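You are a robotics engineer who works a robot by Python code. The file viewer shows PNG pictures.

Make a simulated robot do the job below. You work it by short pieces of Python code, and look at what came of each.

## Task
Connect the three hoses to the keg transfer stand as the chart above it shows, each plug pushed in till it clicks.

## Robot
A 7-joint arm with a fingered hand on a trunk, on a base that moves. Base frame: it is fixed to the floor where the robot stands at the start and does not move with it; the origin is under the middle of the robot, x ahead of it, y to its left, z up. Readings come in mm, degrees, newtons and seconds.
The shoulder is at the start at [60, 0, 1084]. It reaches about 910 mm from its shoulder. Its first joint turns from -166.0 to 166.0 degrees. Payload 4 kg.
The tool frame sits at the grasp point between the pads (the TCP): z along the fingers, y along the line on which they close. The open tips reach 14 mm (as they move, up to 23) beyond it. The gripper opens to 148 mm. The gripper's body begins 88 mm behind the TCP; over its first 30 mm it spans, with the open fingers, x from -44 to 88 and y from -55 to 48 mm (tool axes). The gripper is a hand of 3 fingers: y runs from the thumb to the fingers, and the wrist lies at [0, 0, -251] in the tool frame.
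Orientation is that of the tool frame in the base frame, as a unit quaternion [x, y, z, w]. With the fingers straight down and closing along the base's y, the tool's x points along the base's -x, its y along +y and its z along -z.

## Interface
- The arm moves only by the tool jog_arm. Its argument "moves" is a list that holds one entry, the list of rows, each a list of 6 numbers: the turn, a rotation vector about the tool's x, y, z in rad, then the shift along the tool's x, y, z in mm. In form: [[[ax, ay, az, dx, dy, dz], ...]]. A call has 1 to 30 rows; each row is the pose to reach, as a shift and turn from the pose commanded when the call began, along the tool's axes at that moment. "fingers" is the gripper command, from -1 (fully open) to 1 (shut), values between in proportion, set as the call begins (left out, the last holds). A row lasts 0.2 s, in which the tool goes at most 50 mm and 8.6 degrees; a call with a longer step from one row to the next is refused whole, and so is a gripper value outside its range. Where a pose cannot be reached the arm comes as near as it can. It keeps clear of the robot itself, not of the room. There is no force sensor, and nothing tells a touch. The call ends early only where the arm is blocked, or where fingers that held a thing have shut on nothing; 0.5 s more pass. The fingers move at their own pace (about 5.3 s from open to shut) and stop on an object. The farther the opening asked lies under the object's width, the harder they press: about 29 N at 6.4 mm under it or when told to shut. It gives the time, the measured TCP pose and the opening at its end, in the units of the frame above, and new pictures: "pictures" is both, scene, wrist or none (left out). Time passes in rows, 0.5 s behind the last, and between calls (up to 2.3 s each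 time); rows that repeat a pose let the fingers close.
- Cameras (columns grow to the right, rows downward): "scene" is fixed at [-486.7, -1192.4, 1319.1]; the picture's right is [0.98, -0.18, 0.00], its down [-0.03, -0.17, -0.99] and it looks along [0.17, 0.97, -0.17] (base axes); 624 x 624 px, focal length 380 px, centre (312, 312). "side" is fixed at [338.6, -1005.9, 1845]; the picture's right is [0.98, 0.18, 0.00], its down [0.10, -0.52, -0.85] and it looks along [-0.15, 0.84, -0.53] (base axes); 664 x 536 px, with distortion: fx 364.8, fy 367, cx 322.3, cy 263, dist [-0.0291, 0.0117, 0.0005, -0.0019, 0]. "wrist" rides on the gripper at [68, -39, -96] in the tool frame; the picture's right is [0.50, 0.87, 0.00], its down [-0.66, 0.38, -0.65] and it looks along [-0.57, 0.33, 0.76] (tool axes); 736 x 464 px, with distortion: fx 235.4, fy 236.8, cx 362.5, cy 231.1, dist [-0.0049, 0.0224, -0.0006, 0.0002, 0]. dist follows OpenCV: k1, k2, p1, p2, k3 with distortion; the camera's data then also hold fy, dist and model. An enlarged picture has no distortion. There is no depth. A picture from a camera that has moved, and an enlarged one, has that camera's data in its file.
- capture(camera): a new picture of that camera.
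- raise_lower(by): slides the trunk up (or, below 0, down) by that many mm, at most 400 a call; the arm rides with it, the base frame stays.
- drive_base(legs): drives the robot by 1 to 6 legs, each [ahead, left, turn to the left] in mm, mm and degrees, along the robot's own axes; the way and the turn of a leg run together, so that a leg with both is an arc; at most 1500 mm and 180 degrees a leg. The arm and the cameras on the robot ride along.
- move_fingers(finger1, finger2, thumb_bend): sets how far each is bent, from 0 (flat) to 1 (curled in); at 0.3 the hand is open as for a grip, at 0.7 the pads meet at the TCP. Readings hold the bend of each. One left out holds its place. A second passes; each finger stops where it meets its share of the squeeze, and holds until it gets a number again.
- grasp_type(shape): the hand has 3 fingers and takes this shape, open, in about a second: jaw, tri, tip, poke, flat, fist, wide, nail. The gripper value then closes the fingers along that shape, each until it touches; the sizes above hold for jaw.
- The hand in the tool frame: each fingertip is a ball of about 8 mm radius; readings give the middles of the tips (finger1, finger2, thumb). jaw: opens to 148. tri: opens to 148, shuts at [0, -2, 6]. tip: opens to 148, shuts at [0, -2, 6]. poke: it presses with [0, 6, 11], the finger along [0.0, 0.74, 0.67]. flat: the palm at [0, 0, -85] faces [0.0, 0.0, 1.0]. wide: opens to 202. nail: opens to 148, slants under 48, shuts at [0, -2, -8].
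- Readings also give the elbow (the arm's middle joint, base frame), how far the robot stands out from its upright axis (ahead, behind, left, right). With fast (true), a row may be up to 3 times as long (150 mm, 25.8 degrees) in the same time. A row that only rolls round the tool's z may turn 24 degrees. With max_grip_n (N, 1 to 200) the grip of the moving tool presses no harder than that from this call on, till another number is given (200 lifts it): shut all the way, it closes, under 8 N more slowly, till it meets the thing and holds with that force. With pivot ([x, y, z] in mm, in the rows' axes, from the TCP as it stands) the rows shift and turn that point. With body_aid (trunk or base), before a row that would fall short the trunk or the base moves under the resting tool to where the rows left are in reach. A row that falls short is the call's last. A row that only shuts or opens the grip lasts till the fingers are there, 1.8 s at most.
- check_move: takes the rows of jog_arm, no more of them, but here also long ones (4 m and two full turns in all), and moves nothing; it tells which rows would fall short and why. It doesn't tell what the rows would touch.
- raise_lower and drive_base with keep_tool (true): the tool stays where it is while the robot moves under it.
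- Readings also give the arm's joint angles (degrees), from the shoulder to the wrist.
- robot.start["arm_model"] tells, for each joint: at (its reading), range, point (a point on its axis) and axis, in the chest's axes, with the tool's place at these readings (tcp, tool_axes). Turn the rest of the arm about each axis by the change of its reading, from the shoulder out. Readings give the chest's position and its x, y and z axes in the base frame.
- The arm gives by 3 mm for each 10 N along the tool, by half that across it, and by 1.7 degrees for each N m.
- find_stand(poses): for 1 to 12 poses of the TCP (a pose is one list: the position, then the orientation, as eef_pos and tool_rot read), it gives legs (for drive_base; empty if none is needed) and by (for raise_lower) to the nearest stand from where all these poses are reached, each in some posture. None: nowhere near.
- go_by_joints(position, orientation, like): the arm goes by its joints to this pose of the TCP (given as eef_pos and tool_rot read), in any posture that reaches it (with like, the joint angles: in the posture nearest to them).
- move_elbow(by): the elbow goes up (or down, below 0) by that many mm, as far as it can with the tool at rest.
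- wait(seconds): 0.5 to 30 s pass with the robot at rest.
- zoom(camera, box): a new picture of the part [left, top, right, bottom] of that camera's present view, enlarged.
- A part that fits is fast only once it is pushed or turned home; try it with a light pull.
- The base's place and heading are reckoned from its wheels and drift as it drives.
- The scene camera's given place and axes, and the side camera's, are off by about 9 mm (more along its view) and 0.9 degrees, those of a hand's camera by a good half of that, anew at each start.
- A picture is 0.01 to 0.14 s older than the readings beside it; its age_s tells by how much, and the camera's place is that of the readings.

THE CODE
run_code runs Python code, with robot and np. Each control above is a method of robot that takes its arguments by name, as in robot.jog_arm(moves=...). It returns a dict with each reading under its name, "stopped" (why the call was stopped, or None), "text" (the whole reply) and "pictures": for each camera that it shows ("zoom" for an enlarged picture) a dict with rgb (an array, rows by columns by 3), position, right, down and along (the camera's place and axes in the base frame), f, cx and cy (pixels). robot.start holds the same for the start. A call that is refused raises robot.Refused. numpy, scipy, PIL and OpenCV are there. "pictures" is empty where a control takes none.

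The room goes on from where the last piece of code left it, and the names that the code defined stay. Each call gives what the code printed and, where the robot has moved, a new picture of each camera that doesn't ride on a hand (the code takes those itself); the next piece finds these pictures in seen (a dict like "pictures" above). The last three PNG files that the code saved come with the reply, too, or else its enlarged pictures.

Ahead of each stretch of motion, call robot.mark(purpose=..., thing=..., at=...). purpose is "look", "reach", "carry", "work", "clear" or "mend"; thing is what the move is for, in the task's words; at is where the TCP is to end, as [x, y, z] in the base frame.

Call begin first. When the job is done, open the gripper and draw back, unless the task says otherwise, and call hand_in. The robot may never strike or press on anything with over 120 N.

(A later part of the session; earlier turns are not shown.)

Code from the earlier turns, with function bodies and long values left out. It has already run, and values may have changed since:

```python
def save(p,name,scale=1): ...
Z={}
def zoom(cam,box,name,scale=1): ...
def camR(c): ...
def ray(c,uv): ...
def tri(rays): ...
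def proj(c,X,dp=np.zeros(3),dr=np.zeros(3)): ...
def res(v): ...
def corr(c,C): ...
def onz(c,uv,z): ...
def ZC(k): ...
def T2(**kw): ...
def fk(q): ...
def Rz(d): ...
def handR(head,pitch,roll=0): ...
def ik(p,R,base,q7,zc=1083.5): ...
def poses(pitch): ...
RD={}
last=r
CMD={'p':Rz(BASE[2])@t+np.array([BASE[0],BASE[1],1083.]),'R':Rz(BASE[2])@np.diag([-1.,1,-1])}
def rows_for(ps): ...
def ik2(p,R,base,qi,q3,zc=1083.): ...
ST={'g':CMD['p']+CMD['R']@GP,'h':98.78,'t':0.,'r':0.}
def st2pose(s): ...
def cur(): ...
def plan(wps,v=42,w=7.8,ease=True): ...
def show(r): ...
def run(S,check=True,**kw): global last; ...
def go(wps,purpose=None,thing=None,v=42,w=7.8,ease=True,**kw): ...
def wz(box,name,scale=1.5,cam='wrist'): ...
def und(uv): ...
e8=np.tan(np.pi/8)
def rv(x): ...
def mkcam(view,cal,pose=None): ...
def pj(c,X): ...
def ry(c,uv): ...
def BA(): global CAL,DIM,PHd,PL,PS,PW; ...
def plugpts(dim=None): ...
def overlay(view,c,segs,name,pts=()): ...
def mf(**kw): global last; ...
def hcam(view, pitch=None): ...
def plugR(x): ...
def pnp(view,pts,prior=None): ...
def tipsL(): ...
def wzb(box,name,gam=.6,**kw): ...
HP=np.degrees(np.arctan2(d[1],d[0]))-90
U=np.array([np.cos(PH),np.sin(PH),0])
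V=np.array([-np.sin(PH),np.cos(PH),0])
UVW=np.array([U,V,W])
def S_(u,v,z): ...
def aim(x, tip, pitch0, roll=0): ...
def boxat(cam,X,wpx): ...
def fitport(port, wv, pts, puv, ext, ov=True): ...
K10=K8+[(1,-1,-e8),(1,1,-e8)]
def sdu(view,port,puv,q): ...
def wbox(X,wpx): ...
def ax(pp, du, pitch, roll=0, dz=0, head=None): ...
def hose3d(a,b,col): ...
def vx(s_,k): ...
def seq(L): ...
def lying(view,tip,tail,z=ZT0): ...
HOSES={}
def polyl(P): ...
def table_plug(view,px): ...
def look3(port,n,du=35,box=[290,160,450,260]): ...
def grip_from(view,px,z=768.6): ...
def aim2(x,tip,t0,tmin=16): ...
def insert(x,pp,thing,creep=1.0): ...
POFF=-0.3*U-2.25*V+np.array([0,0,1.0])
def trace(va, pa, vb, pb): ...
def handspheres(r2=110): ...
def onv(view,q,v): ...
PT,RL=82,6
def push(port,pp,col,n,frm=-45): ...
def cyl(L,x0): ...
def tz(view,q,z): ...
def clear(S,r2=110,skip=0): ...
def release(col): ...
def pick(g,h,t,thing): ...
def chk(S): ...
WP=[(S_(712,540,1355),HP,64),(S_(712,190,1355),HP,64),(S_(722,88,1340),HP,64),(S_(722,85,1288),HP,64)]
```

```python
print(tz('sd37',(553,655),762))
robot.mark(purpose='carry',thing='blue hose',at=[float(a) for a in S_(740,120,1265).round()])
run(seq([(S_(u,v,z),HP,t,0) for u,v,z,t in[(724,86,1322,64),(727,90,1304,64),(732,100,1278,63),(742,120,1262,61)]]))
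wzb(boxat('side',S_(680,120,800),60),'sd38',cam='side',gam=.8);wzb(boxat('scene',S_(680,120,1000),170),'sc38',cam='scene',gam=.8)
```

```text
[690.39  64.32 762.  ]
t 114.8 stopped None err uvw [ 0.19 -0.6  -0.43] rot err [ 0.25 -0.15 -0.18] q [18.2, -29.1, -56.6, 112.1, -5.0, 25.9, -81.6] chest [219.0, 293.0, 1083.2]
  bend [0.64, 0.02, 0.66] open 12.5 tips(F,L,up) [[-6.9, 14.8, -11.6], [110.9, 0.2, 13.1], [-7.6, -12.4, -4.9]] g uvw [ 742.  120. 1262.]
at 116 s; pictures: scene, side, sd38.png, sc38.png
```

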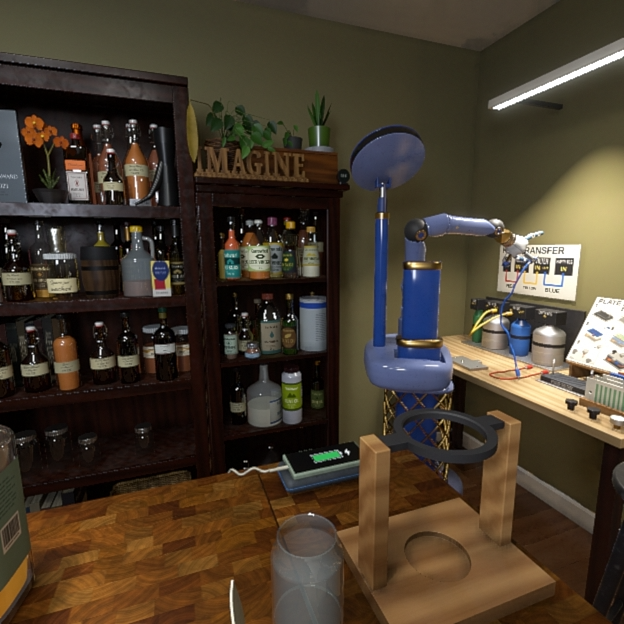

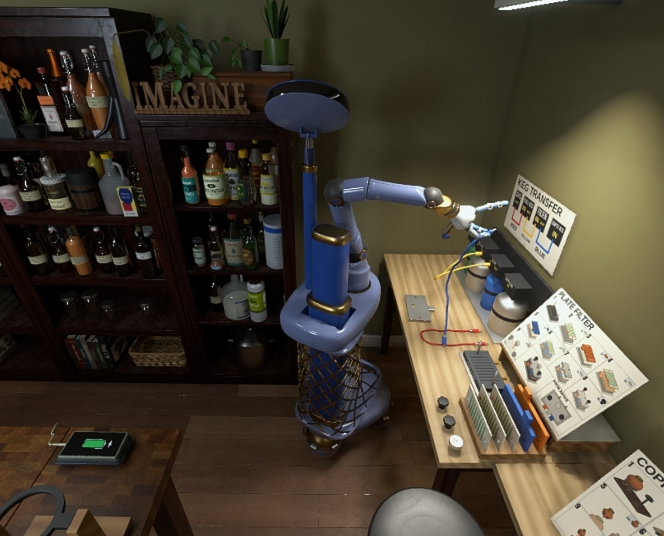

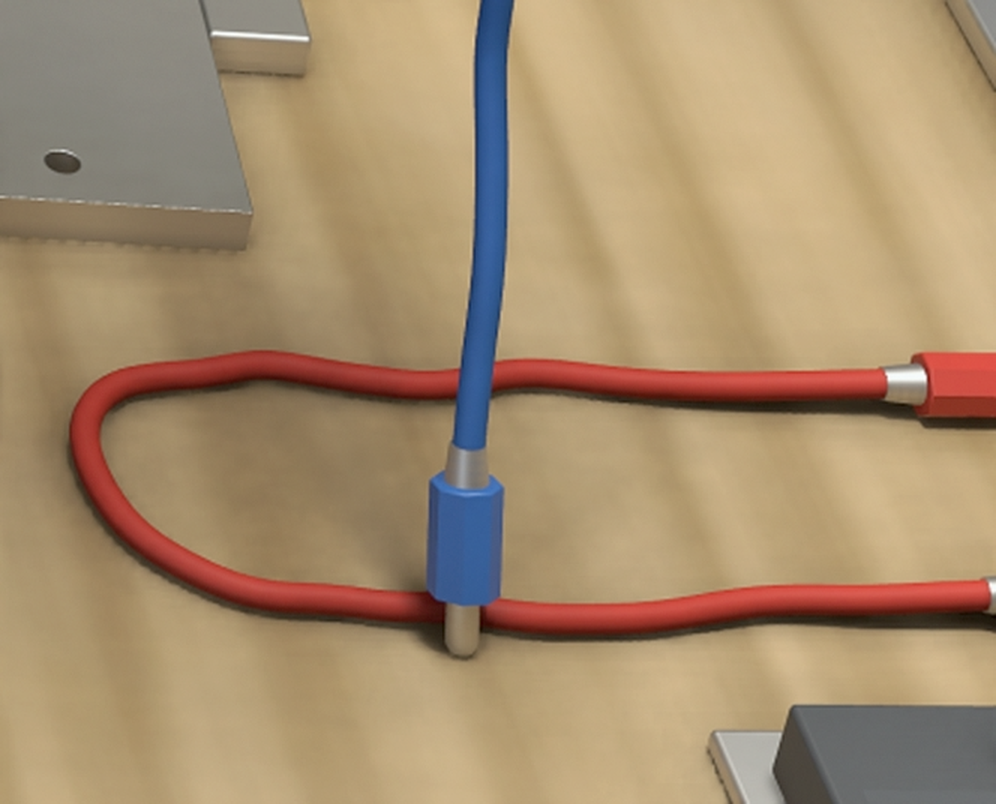

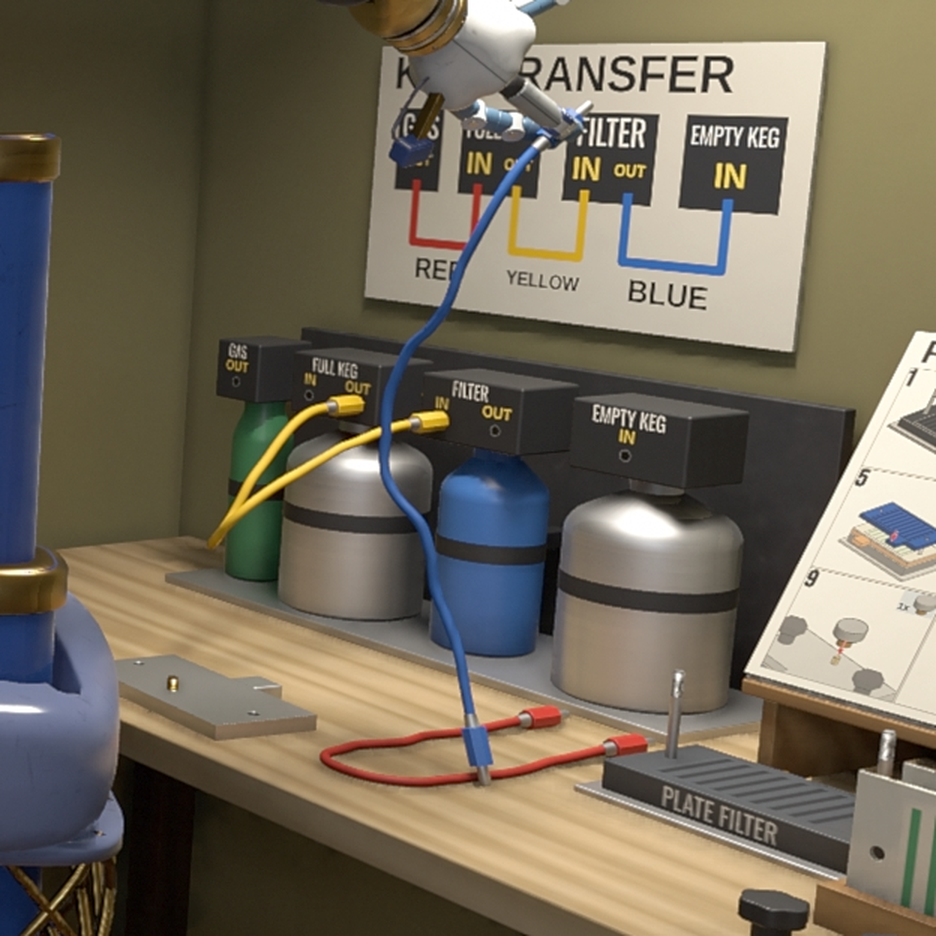

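```python
t0=ST['t']
x=pnp('w37',[(k,p) for k,p in zip(K10,[(484,596),(564,584),(411,551),None,(552,390),(648,381),(462,343),(693,313),(441,261),None]) if p])
xx=x.copy();xx[4]+=2
T=aim2(xx,PW['fout']+POFF+1*U-14*U,t0);print(UVW@T[0],T[1:])
WP=[(S_(775,260,1265),HP+3,54),(S_(810,310,1215),HP+6,44),(S_(835,304,1010),T[1],T[2]+3),T]
S=plan(WP,v=38);clear(S);print((S[:,:3]@UVW.T).round())
go(WP,'carry','blue hose plug to FILTER OUT',v=38)
look3('fout','39');print(tipsL())
```

```text
plug x,y,z,yaw,noseup,roll [  5.88   0.58   0.3  -12.92  39.99  -7.33] rms 1.33
[865.22 300.81 989.11] (np.float64(18.611915223214325), np.float64(18.283368590459194), 0)
14 rows; clearance {'heads': (7, 13), 'yb': (27, 13)}
[[ 746.  136. 1262.]
 [ 753.  164. 1262.]
 [ 762.  198. 1261.]
 [ 772.  233. 1258.]
 [ 783.  266. 1251.]
 [ 797.  291. 1232.]
 [ 808.  302. 1200.]
 [ 815.  306. 1165.]
 [ 820.  307. 1130.]
 [ 825.  306. 1094.]
 [ 831.  305. 1059.]
 [ 841.  304. 1025.]
 [ 854.  302. 1000.]
 [ 865.  301.  989.]]
t 119.1 stopped None err uvw [-1.4  -1.55 -0.46] rot err [0.18 0.05 0.15] q [36.6, 34.6, -37.0, 88.4, 33.9, 48.9, -94.8] chest [219.2, 293.2, 1083.3]
  bend [0.64, 0.02, 0.66] open 12.5 tips(F,L,up) [[-5.5, 14.1, -9.4], [110.9, 0.2, 13.1], [-7.6, -12.4, -4.9]] g uvw [865.22 300.81 989.11]
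[[  4.8   14.13  -2.  ]
 [108.27   0.15  55.89]
 [  1.32 -12.44   1.59]]
at 119 s; pictures: scene, side, sd39.png, sc39.png, w39.png
```

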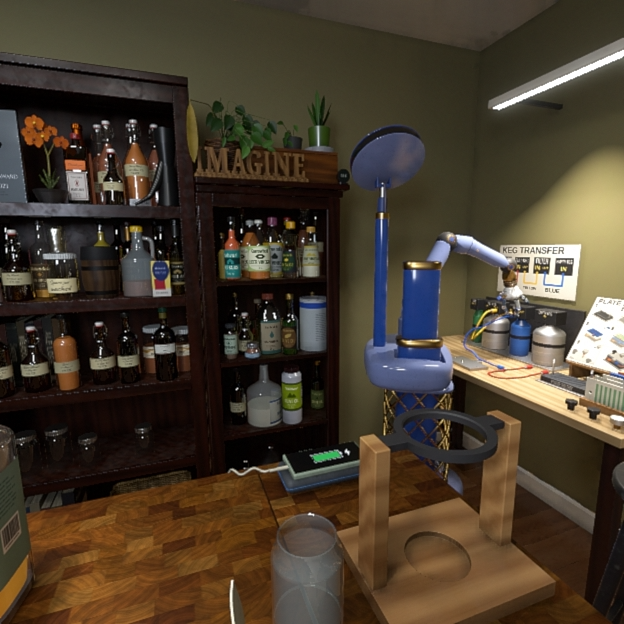

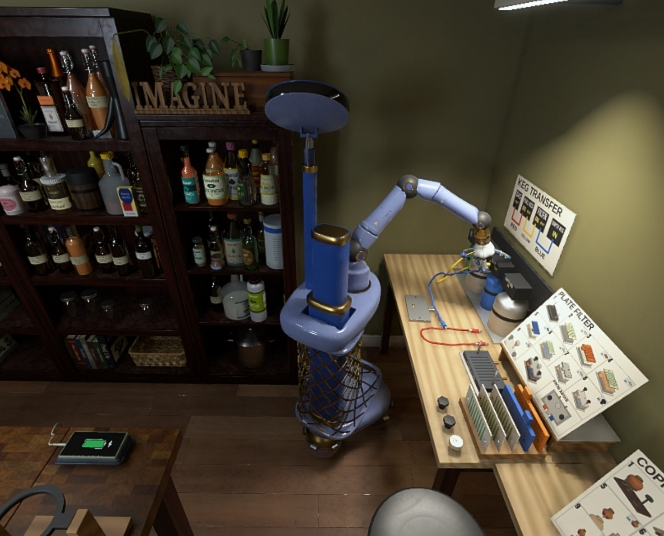

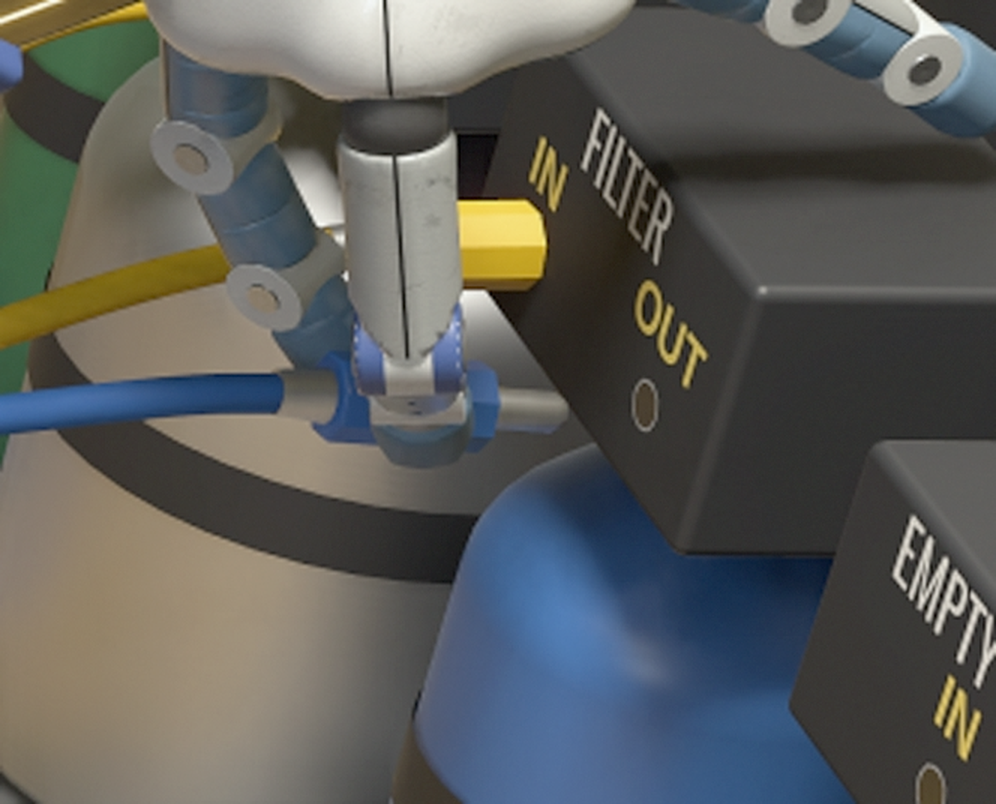

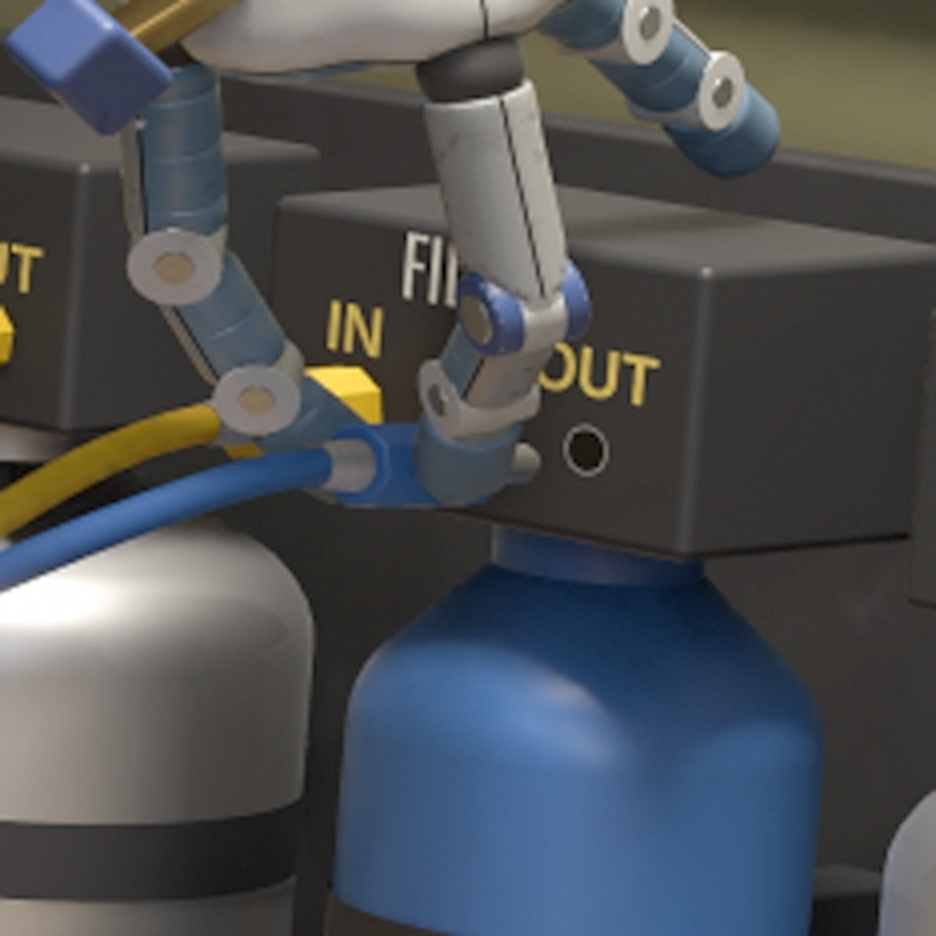

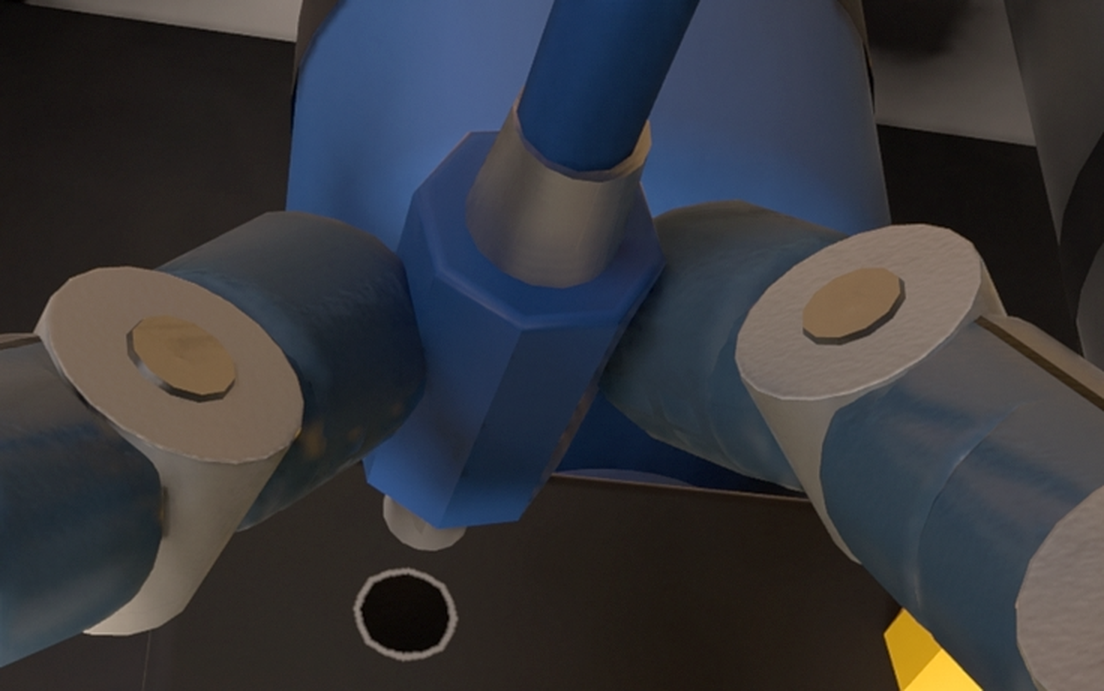

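```python
pts=[(k,p) for k,p in zip(K10,[(438,529),(518,521),(367,483),None,(521,331),(618,327),(436,277),(666,263),(414,194),None]) if p]+[((1,-e8,-1),(468,133))]
x,pp=fitport('fout','w39',pts,(406,614),[('sd39',(645,405),[(57.5,(569,412)),(44,(499,409)),(1.5,(282,393))]),('sc39',(585.5,451),[(53.5,(524,463)),(0,(320,467))])])
wzb(boxat('side',S_(760,260,840),95),'sd39b',cam='side',gam=.8);wzb(boxat('scene',S_(760,260,860),100),'sc39b',cam='scene',gam=.8)
w=robot.capture(camera='wrist')['pictures']['wrist'];save(w,'w.png',1.5);Z['wfull']=dict(w)
```

```text
plug [  4.19   0.7   -2.96 -12.24  -2.75 -14.  ] cost 6.4 rot [ 0.01 -0.01  0.5 ]
tip-port uvw [-14.4   -0.75  -1.4 ] yaw err -2.7 port offset uvw [ 0.68 -3.13  1.46]
[-0.16  0.27 -0.13  0.03  0.35 -0.02  0.01  0.67  0.01 -0.34 -0.37 -0.23 -0.14 -0.2   0.07 -0.41 -0.2   0.34  0.54 -0.1   0.07 -1.6   0.73  0.01 -0.02  1.25
  0.65  0.72  0.82 -0.78  0.25 -0.05 -1.14  0.21 -1.65  0.24]
at 119 s; pictures: sd39b.png, sc39b.png, w.png
```

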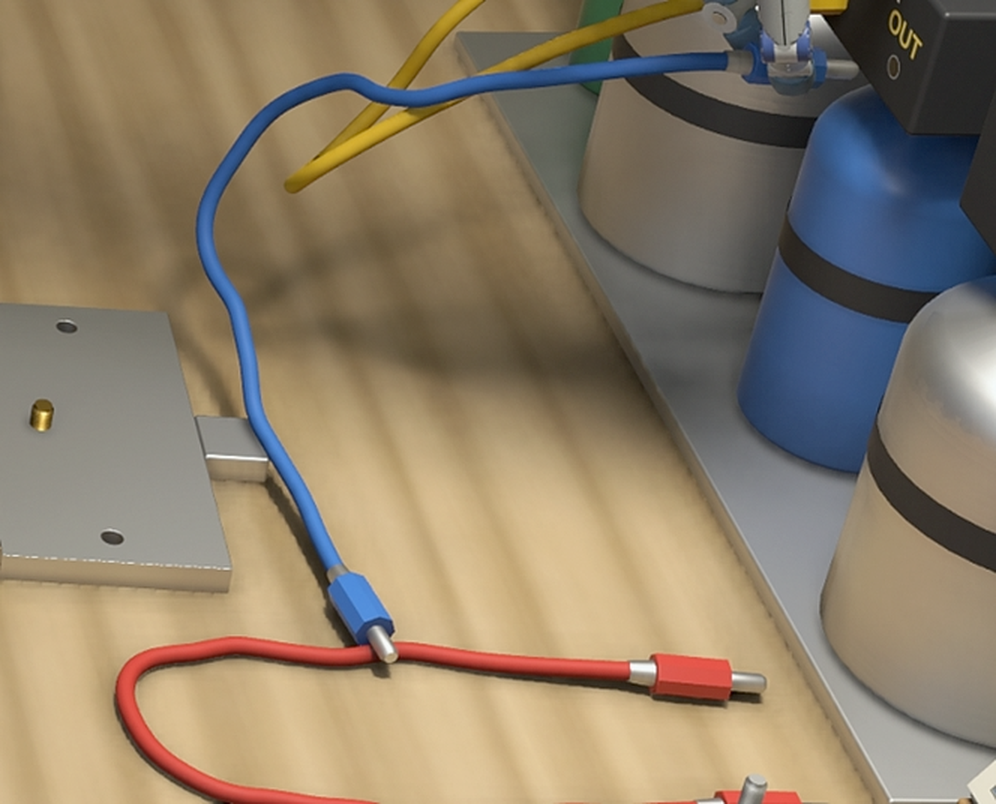

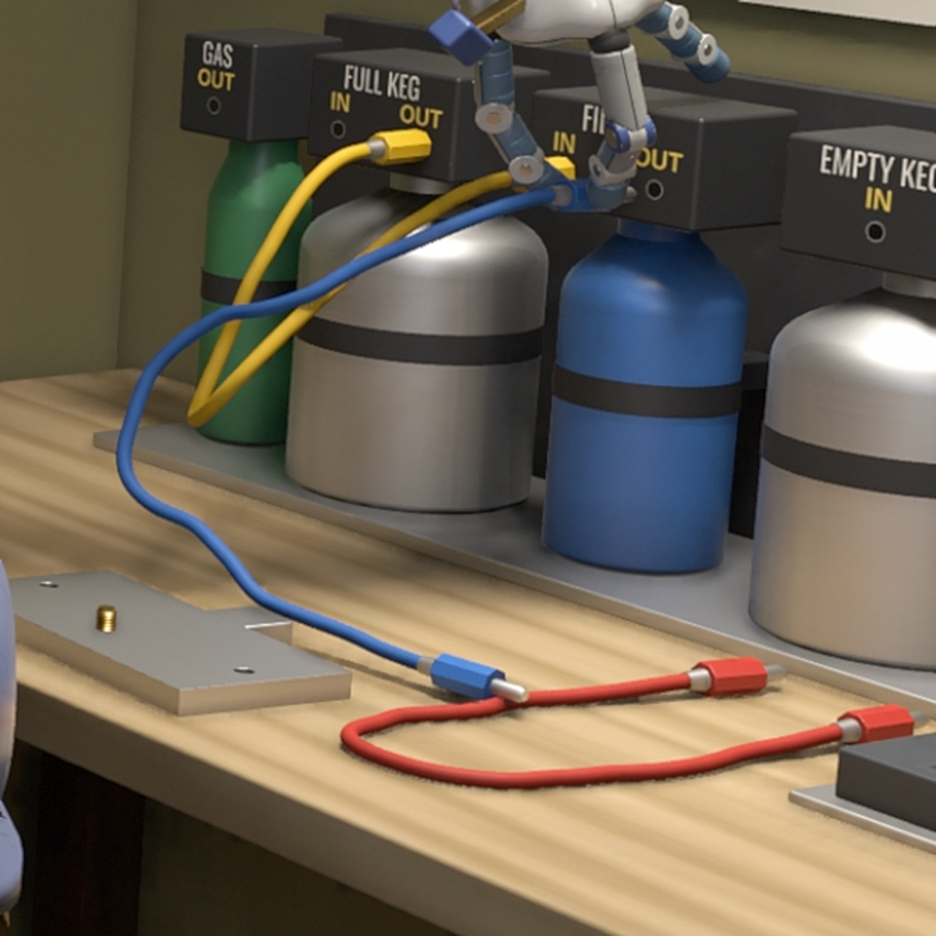

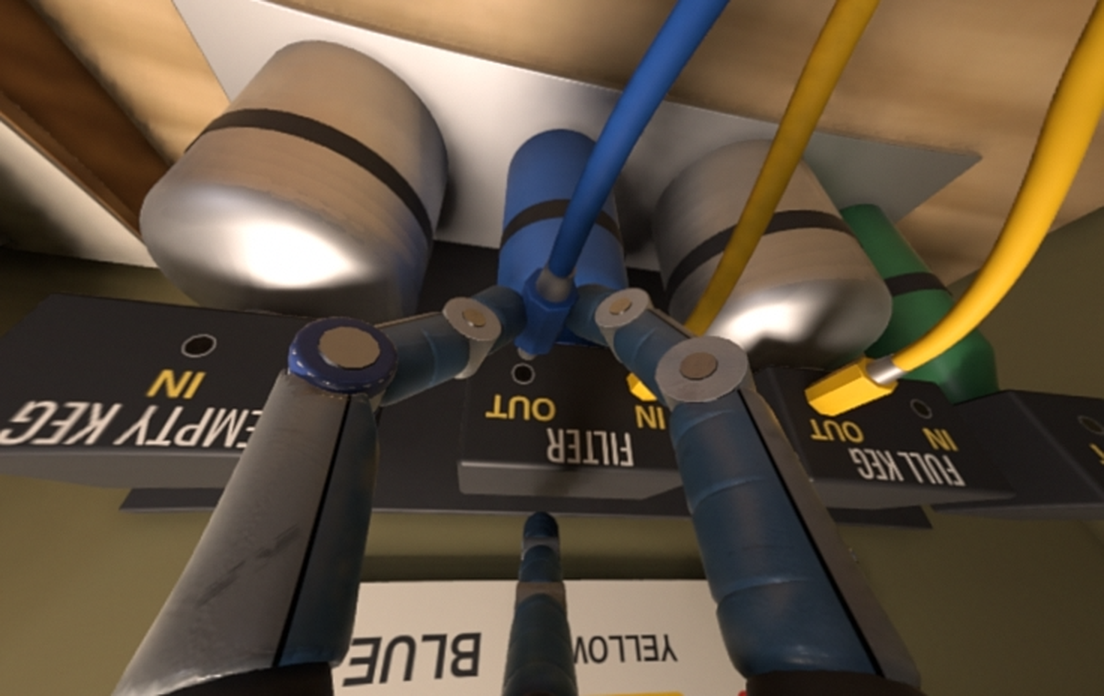

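```python
def blend(port,pp):
    e=UVW@(np.array(last['eef_pos'])-CMD['p'])-np.array([-.5,-1.8,.4]);o=UVW@(pp-PW[port])+.5*e
    o=.65*o+.35*np.array([.7,-2.3,.9]);print('offset used',o);return PW[port]+UVW.T@o
def insert(x,pp,thing,creep=0.3):
    x=x.copy();x[4]+=creep;t0=ST['t']
    d0=((ST['g']+Rz(ST['h'])@(x[:3]+plugR(x)@[DIM[2]-21,0,0]))-pp)@U
    tilt=aim2(x,pp,t0)[2]-aim(x,pp,t0)[2];rise=36*np.sin(np.radians(tilt));print('left tilt',tilt,'from',d0)
    L=[aim2(x,pp+d*U,t0) for d in([d0*.7] if d0<-9 else [])+[-4,0,4,8,11.5]]
    for i,f in zip((-3,-2,-1),(.2,.7,1)): L[i]=(L[i][0]+[0,0,rise*f],*L[i][1:])
    S=seq(L);clear(S)
    robot.mark(purpose='work',thing=thing,at=[float(a) for a in st2pose(S[-1])[0].round()]);run(S)
pp=blend('fout',pp)
insert(x,pp,'push blue plug into FILTER OUT')
look3('fout','40',10);print(tipsL())
```

```text
offset used [ 0.39 -2.76  0.98]
left tilt 0.0 from -14.107151364364464
6 rows; clearance {'heads': (10, 0), 'kegs': (42, 5), 'yb': (25, 5)}
t 120.7 stopped None err uvw [-2.28 -0.6   0.66] rot err [ 0.25  0.03 -0.09] q [39.8, 36.8, -34.5, 84.4, 35.9, 48.4, -98.1] chest [218.9, 293.3, 1083.3]
  bend [0.64, 0.02, 0.66] open 12.5 tips(F,L,up) [[-5.7, 13.3, -9.8], [110.9, 0.2, 13.1], [-7.6, -12.4, -4.9]] g uvw [890.7  300.02 988.1 ]
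[[  4.81  13.33  -2.24]
 [105.73   0.15  60.57]
 [  1.25 -12.44   1.65]]
at 121 s; pictures: scene, side, sd40.png, sc40.png, w40.png
```

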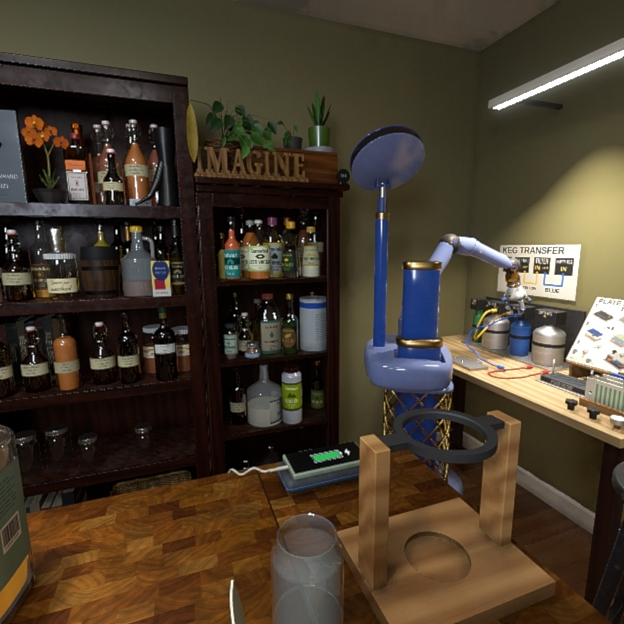

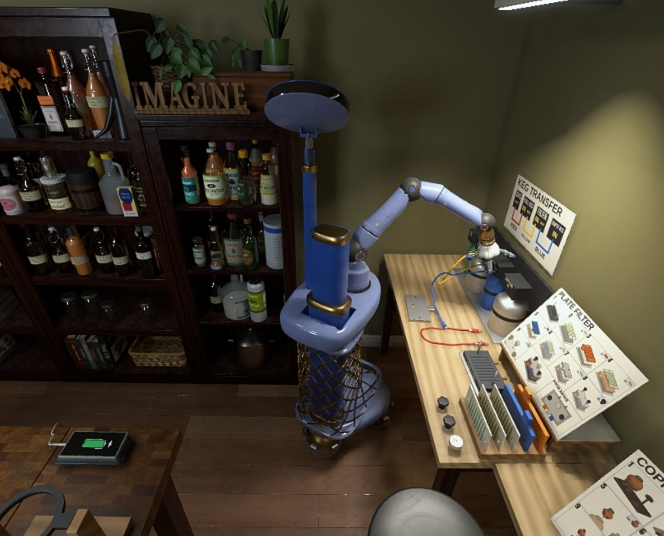

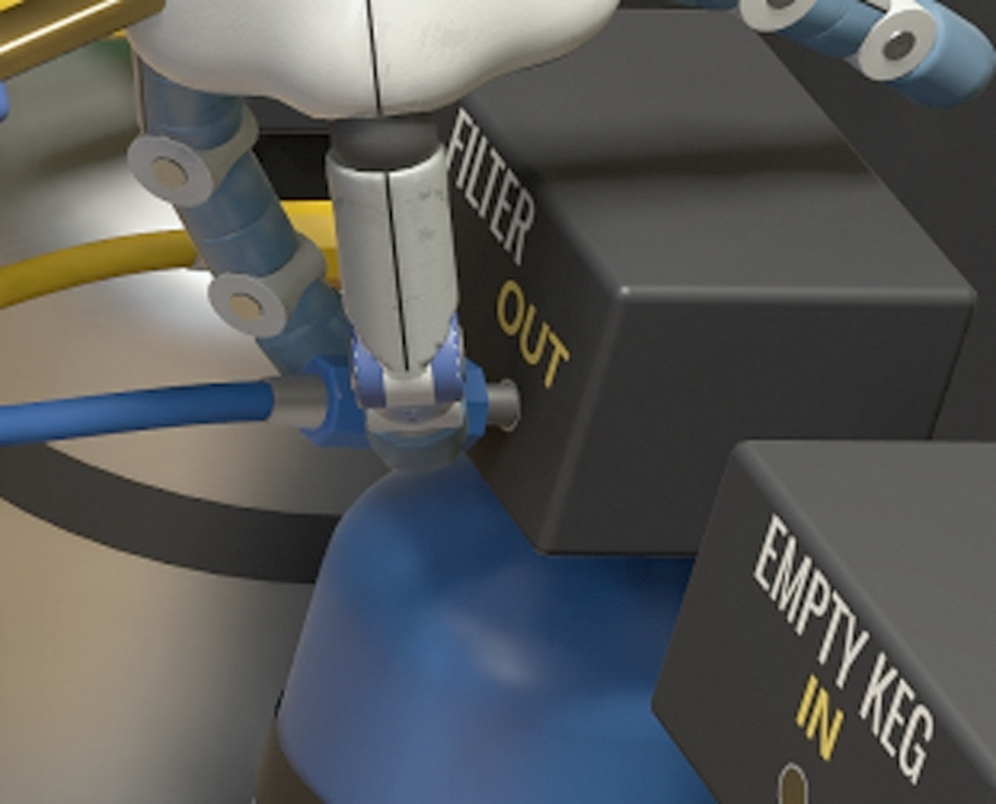

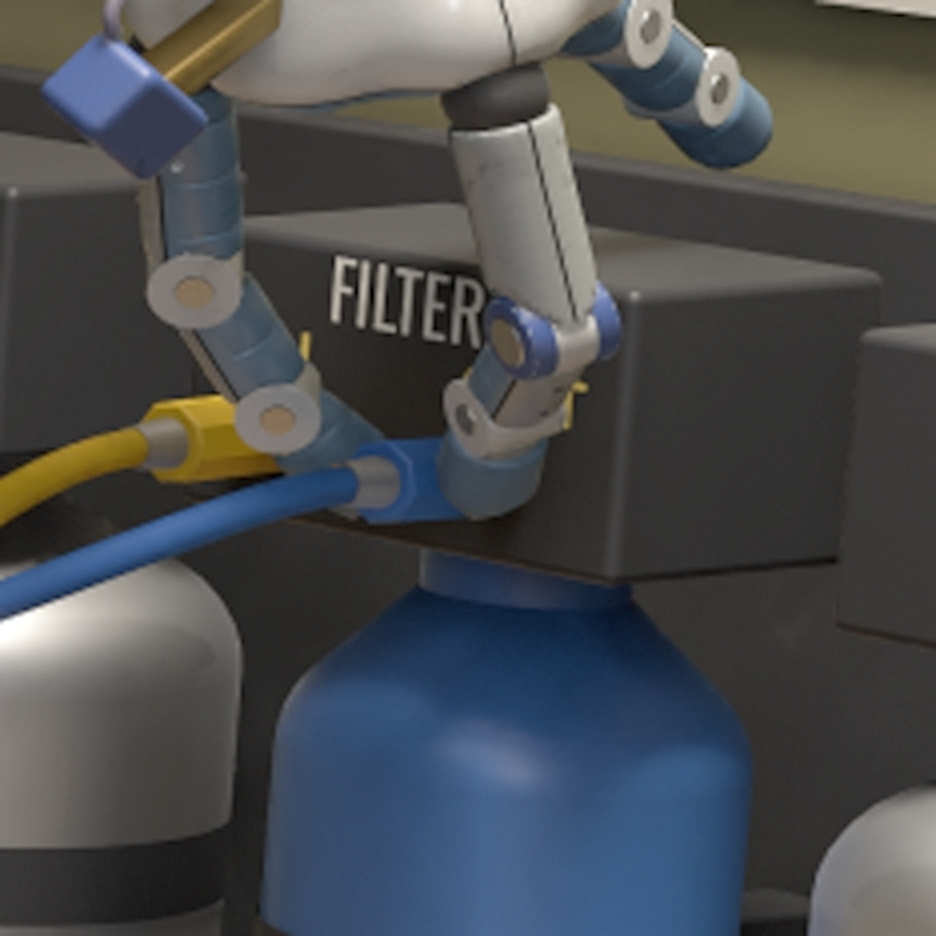

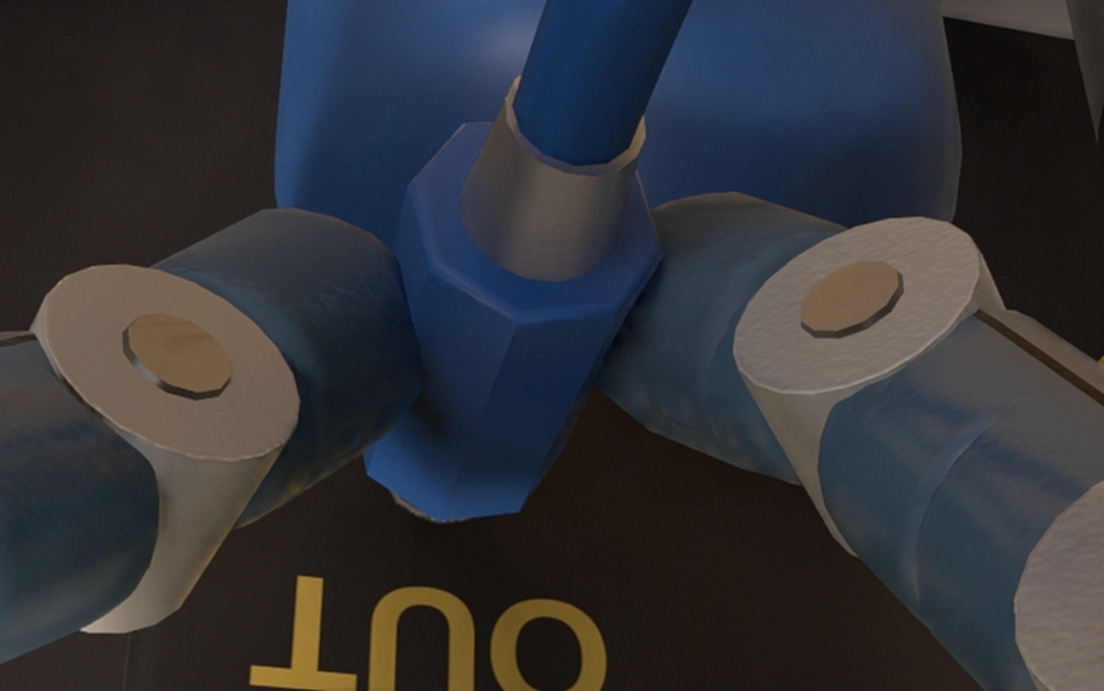

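```python
sv=dict(CMD);CMD.update(RD['sd39b']['cmd'])
A2=trace('wfull',[und(p) for p in[(560,265),(580,210),(615,140),(655,70),(698,2)]],'sd39b',[(727,61),(640,67),(560,75),(480,83),(410,99),(345,81),(290,97)]);print(A2)
B2=trace('wfull',[und(p) for p in[(700,320),(745,230),(800,110),(853,2)]],'sd39b',[(760,0),(700,3),(620,22),(540,55),(470,88),(400,122),(340,155)]);print(B2)
CMD.update(sv)
C2=trace('sd39b',[(345,81),(290,97),(235,155),(205,230),(235,305),(255,410),(300,495),(335,570)],'sc39b',[(290,300),(215,317),(160,360),(125,440),(135,490),(190,520),(255,595),(340,630),(420,662)]);print(C2)
HOSES['b']=polyl(np.r_[A2[:,:3]+[24,0,0],[onv('sd39b',q,v)+[22,0,-3] for q,v in[((480,83),315),((410,99),320),((345,81),335)]]]);print(HOSES['b'][::8])
for pt in(80,72):
  for roll in(-10,-20,-30):
    S=np.r_[plan([ax(pp,-42,48,roll*.7,3),ax(pp,-46,pt,roll,-1.5)]),seq([ax(pp,-36,pt,roll,0)])];print(pt,roll,chk(S),end=' ');clear(S)
```

```text
[[847.09 302.52 987.58   0.13]
 [830.22 303.95 984.99   0.23]
 [814.45 307.75 980.97   0.28]
 [802.13 312.32 976.19   0.24]
 [793.31 316.63 972.08   0.2 ]]
[[874.2  364.33 979.52   0.04]
 [833.39 354.39 977.94   0.06]
 [806.92 352.05 968.12   0.03]
 [791.68 353.9  957.78   0.18]]
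[[757.29 482.49 859.82   0.08]
 [713.63 431.62 882.82   0.54]
 [642.14 291.09 944.99   0.08]
 [676.   404.93 825.77   0.14]
 [683.36 367.42 809.7    0.08]
 [686.35 323.8  781.78   0.37]
 [693.44 270.25 776.33   0.15]
 [696.49 222.79 773.47   0.35]]
[[871.09 302.52 987.58]
 [854.22 303.95 984.99]
 [838.45 307.75 980.97]
 [826.13 312.32 976.19]
 [817.31 316.63 972.08]
 [772.   315.   964.42]
 [745.51 320.   952.63]]
80 -10 every row is in reach 11 rows; clearance {'heads': (15, 0), 'kegs': (34, 10), 'yb': (4, 7), 'b': (2, 10)}
80 -20 every row is in reach 11 rows; clearance {'heads': (15, 0), 'kegs': (34, 10), 'yb': (5, 6), 'b': (-2, 10)}
80 -30 every row is in reach 11 rows; clearance {'heads': (14, 0), 'kegs': (33, 10), 'yb': (6, 5), 'b': (-6, 9)}
72 -10 every row is in reach 10 rows; clearance {'heads': (15, 0), 'kegs': (36, 9), 'yb': (4, 7), 'b': (4, 6)}
72 -20 every row is in reach 10 rows; clearance {'heads': (15, 0), 'kegs': (35, 9), 'yb': (5, 6), 'b': (5, 3)}
72 -30 every row is in reach 11 rows; clearance {'heads': (14, 0), 'kegs': (35, 10), 'yb': (6, 6), 'b': (4, 2)}
at 121 s; pictures: scene, side
```

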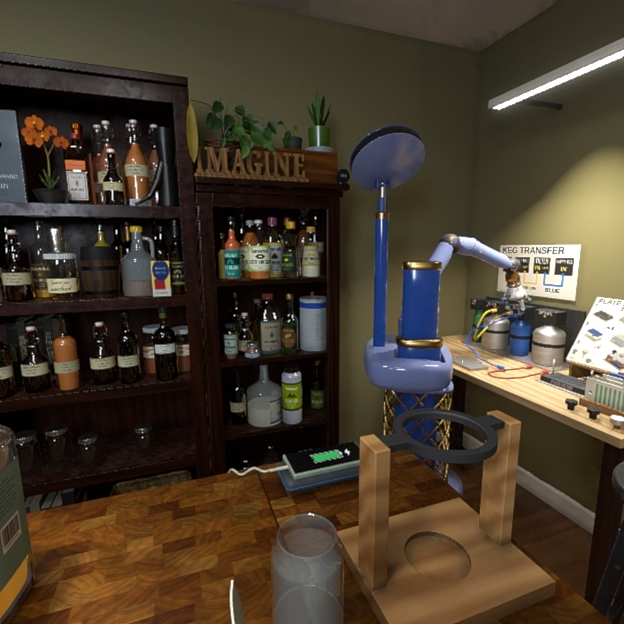

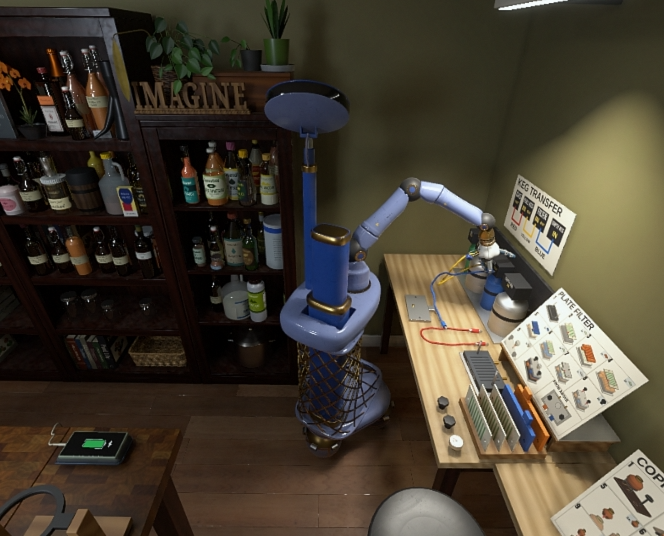

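```python
def regrip(port,pp,gap,col,n,dz=-2,dv=0):
    robot.mark(purpose='work',thing='push %s plug home'%col,at=[float(a) for a in (pp-(41+gap)*U).round()])
    d=-35.5-gap
    S=plan([ax(pp+dv*V,d+3,48,RL*.7,3),ax(pp+dv*V,d-2,PT,RL,dz)]);assert chk(S).startswith('every')
    mf(finger1=0.6,thumb_bend=0.6)
    run(S,fingers=0.68)
    wzb(boxat('side',PW[port]-50*U,60),'sd'+n+'a',cam='side',gam=.7)
    run(seq([ax(pp+dv*(1-s)*V,d-2+2*s,PT,RL,dz*(1-s**2)) for s in(.3,.55,.8,1)]),fingers=1)
    wzb([285,150,445,265],'w'+n,gam=.8);wzb(boxat('side',PW[port]-10*U,34),'sd'+n,cam='side',gam=.7)
PT,RL=78,-5
regrip('fout',pp,7.8,'blue','41',dz=-1.5,dv=1)
```

```text
t 121.9 stopped None err uvw [-0.27 -0.71 -0.44] rot err [ 0.25  0.03 -0.09] q [39.8, 36.9, -34.5, 84.3, 36.0, 48.3, -98.2] chest [219.3, 293.4, 1083.2]
  bend [0.6, 0.02, 0.59] open 30.2 tips(F,L,up) [[-11.9, 22.4, -5.9], [110.9, 0.2, 13.1], [-13.8, -23.1, -5.7]] g uvw [890.7  300.02 988.1 ]
t 124.8 stopped None err uvw [-1.14 -1.37  0.43] rot err [-0.09  0.18  0.13] q [105.4, 48.8, 51.7, 132.5, 3.6, -65.3, -103.1] chest [219.3, 293.2, 1082.9]
  bend [0.62, 0.56, 0.61] open 36.9 tips(F,L,up) [[-11.0, 21.1, -6.6], [34.8, 0.3, -6.8], [-12.3, -20.7, -5.5]] g uvw [872.52 301.82 974.67]
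t 127.4 stopped None err uvw [-2.42  0.94  1.83] rot err [-0.33 -0.2   0.49] q [105.5, 48.8, 51.6, 132.3, 3.2, -65.0, -103.0] chest [218.9, 293.5, 1082.9]
  bend [0.69, 0.7, 0.67] open 10.8 tips(F,L,up) [[-5.5, 9.9, -4.6], [9.1, -0.2, -4.4], [-6.1, -10.0, -4.8]] g uvw [874.52 300.82 976.17]
at 127 s; pictures: scene, side, sd41a.png, w41.png, sd41.png
```

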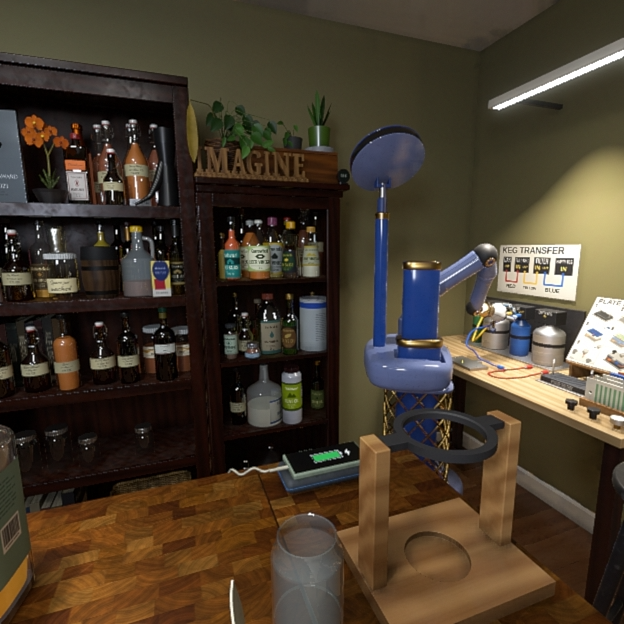

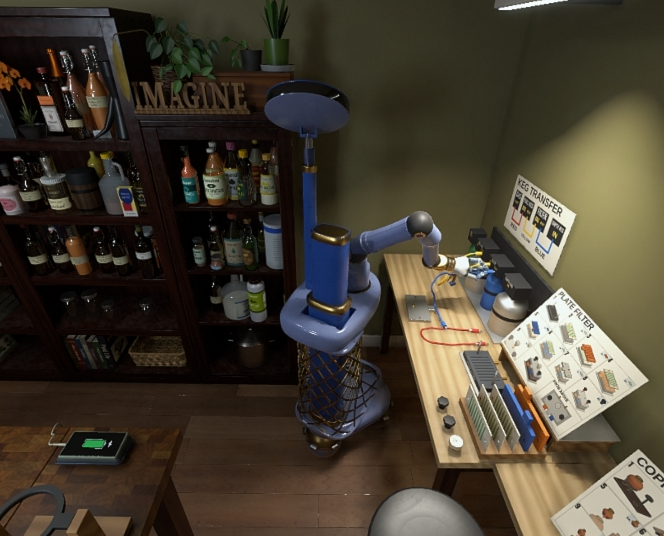

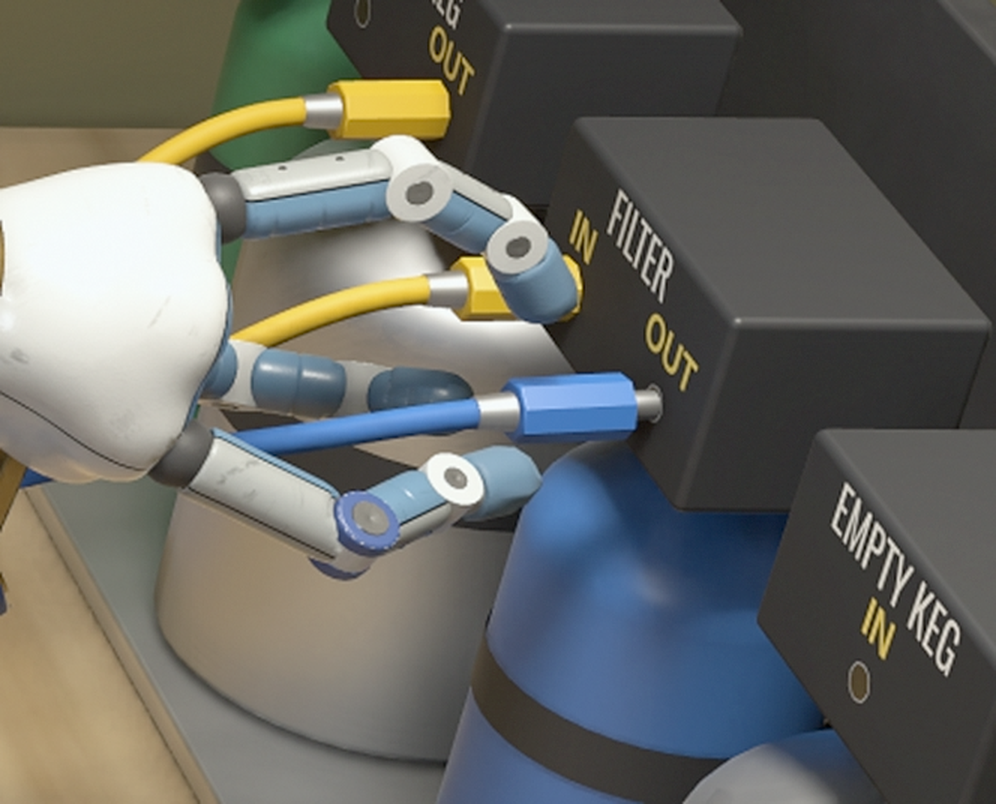

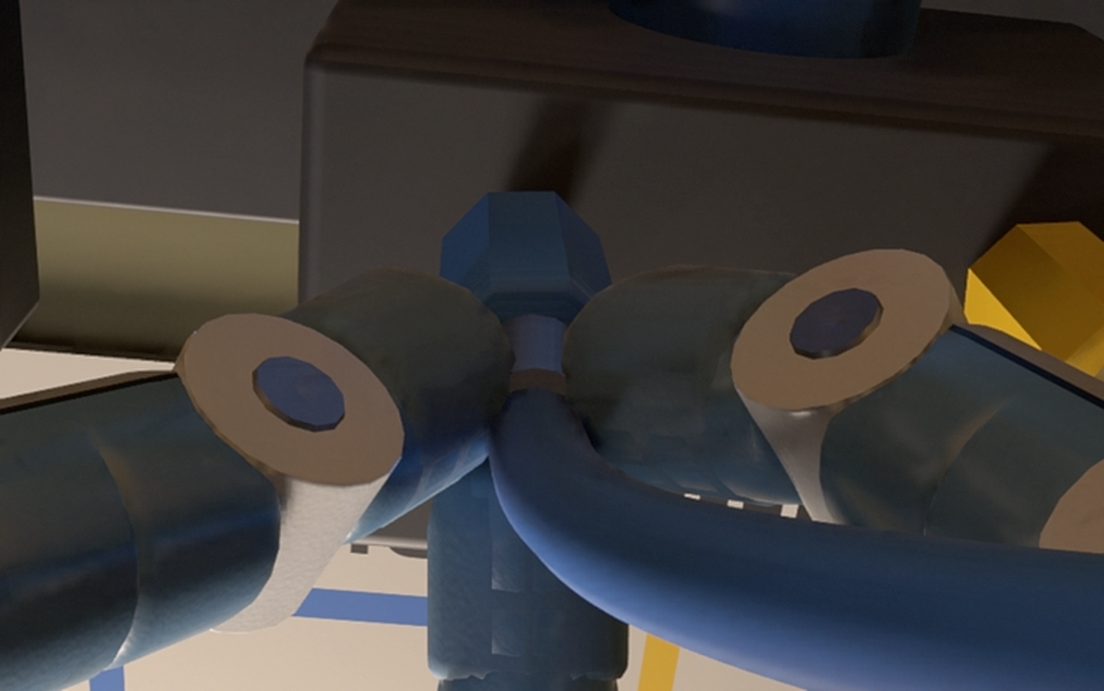

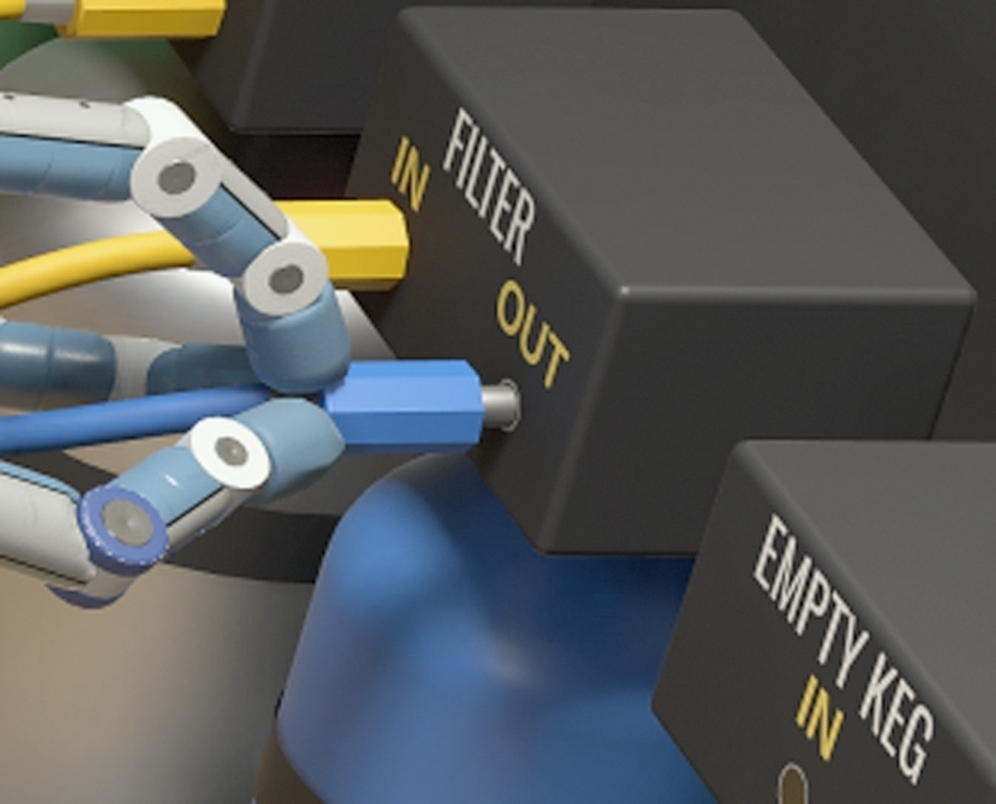

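```python
pq=pp+2.5*V-0.7*U+[0,0,.7]
push('fout',pq,'blue','42',frm=-44)
wzb(boxat('side',S_(720,240,800),70),'sd42b',cam='side',gam=.8)
```

```text
t 128.5 stopped None err uvw [-10.71  -0.92   1.53] rot err [-0.16  0.17  0.22] q [104.1, 48.9, 51.2, 130.1, 4.2, -63.5, -103.1] chest [215.9, 293.2, 1082.4]
  bend [0.69, 0.71, 0.67] open 11.2 tips(F,L,up) [[-5.5, 9.9, -4.6], [9.1, -0.2, -4.4], [-5.5, -9.3, -4.2]] g uvw [892.12 303.32 976.87]
t 129.3 stopped None err uvw [ 3.53 -3.15  2.63] rot err [-0.21 -0.3   0.12] q [104.9, 49.3, 51.7, 131.0, 3.6, -64.7, -103.5] chest [220.3, 293.8, 1084.2]
  bend [0.69, 0.7, 0.67] open 10.3 tips(F,L,up) [[-5.1, 9.3, -4.9], [9.1, -0.2, -4.4], [-5.5, -9.3, -4.2]] g uvw [876.62 303.32 976.87]
at 129 s; pictures: scene, side, sd42a.png, sd42.png, sd42b.png
```

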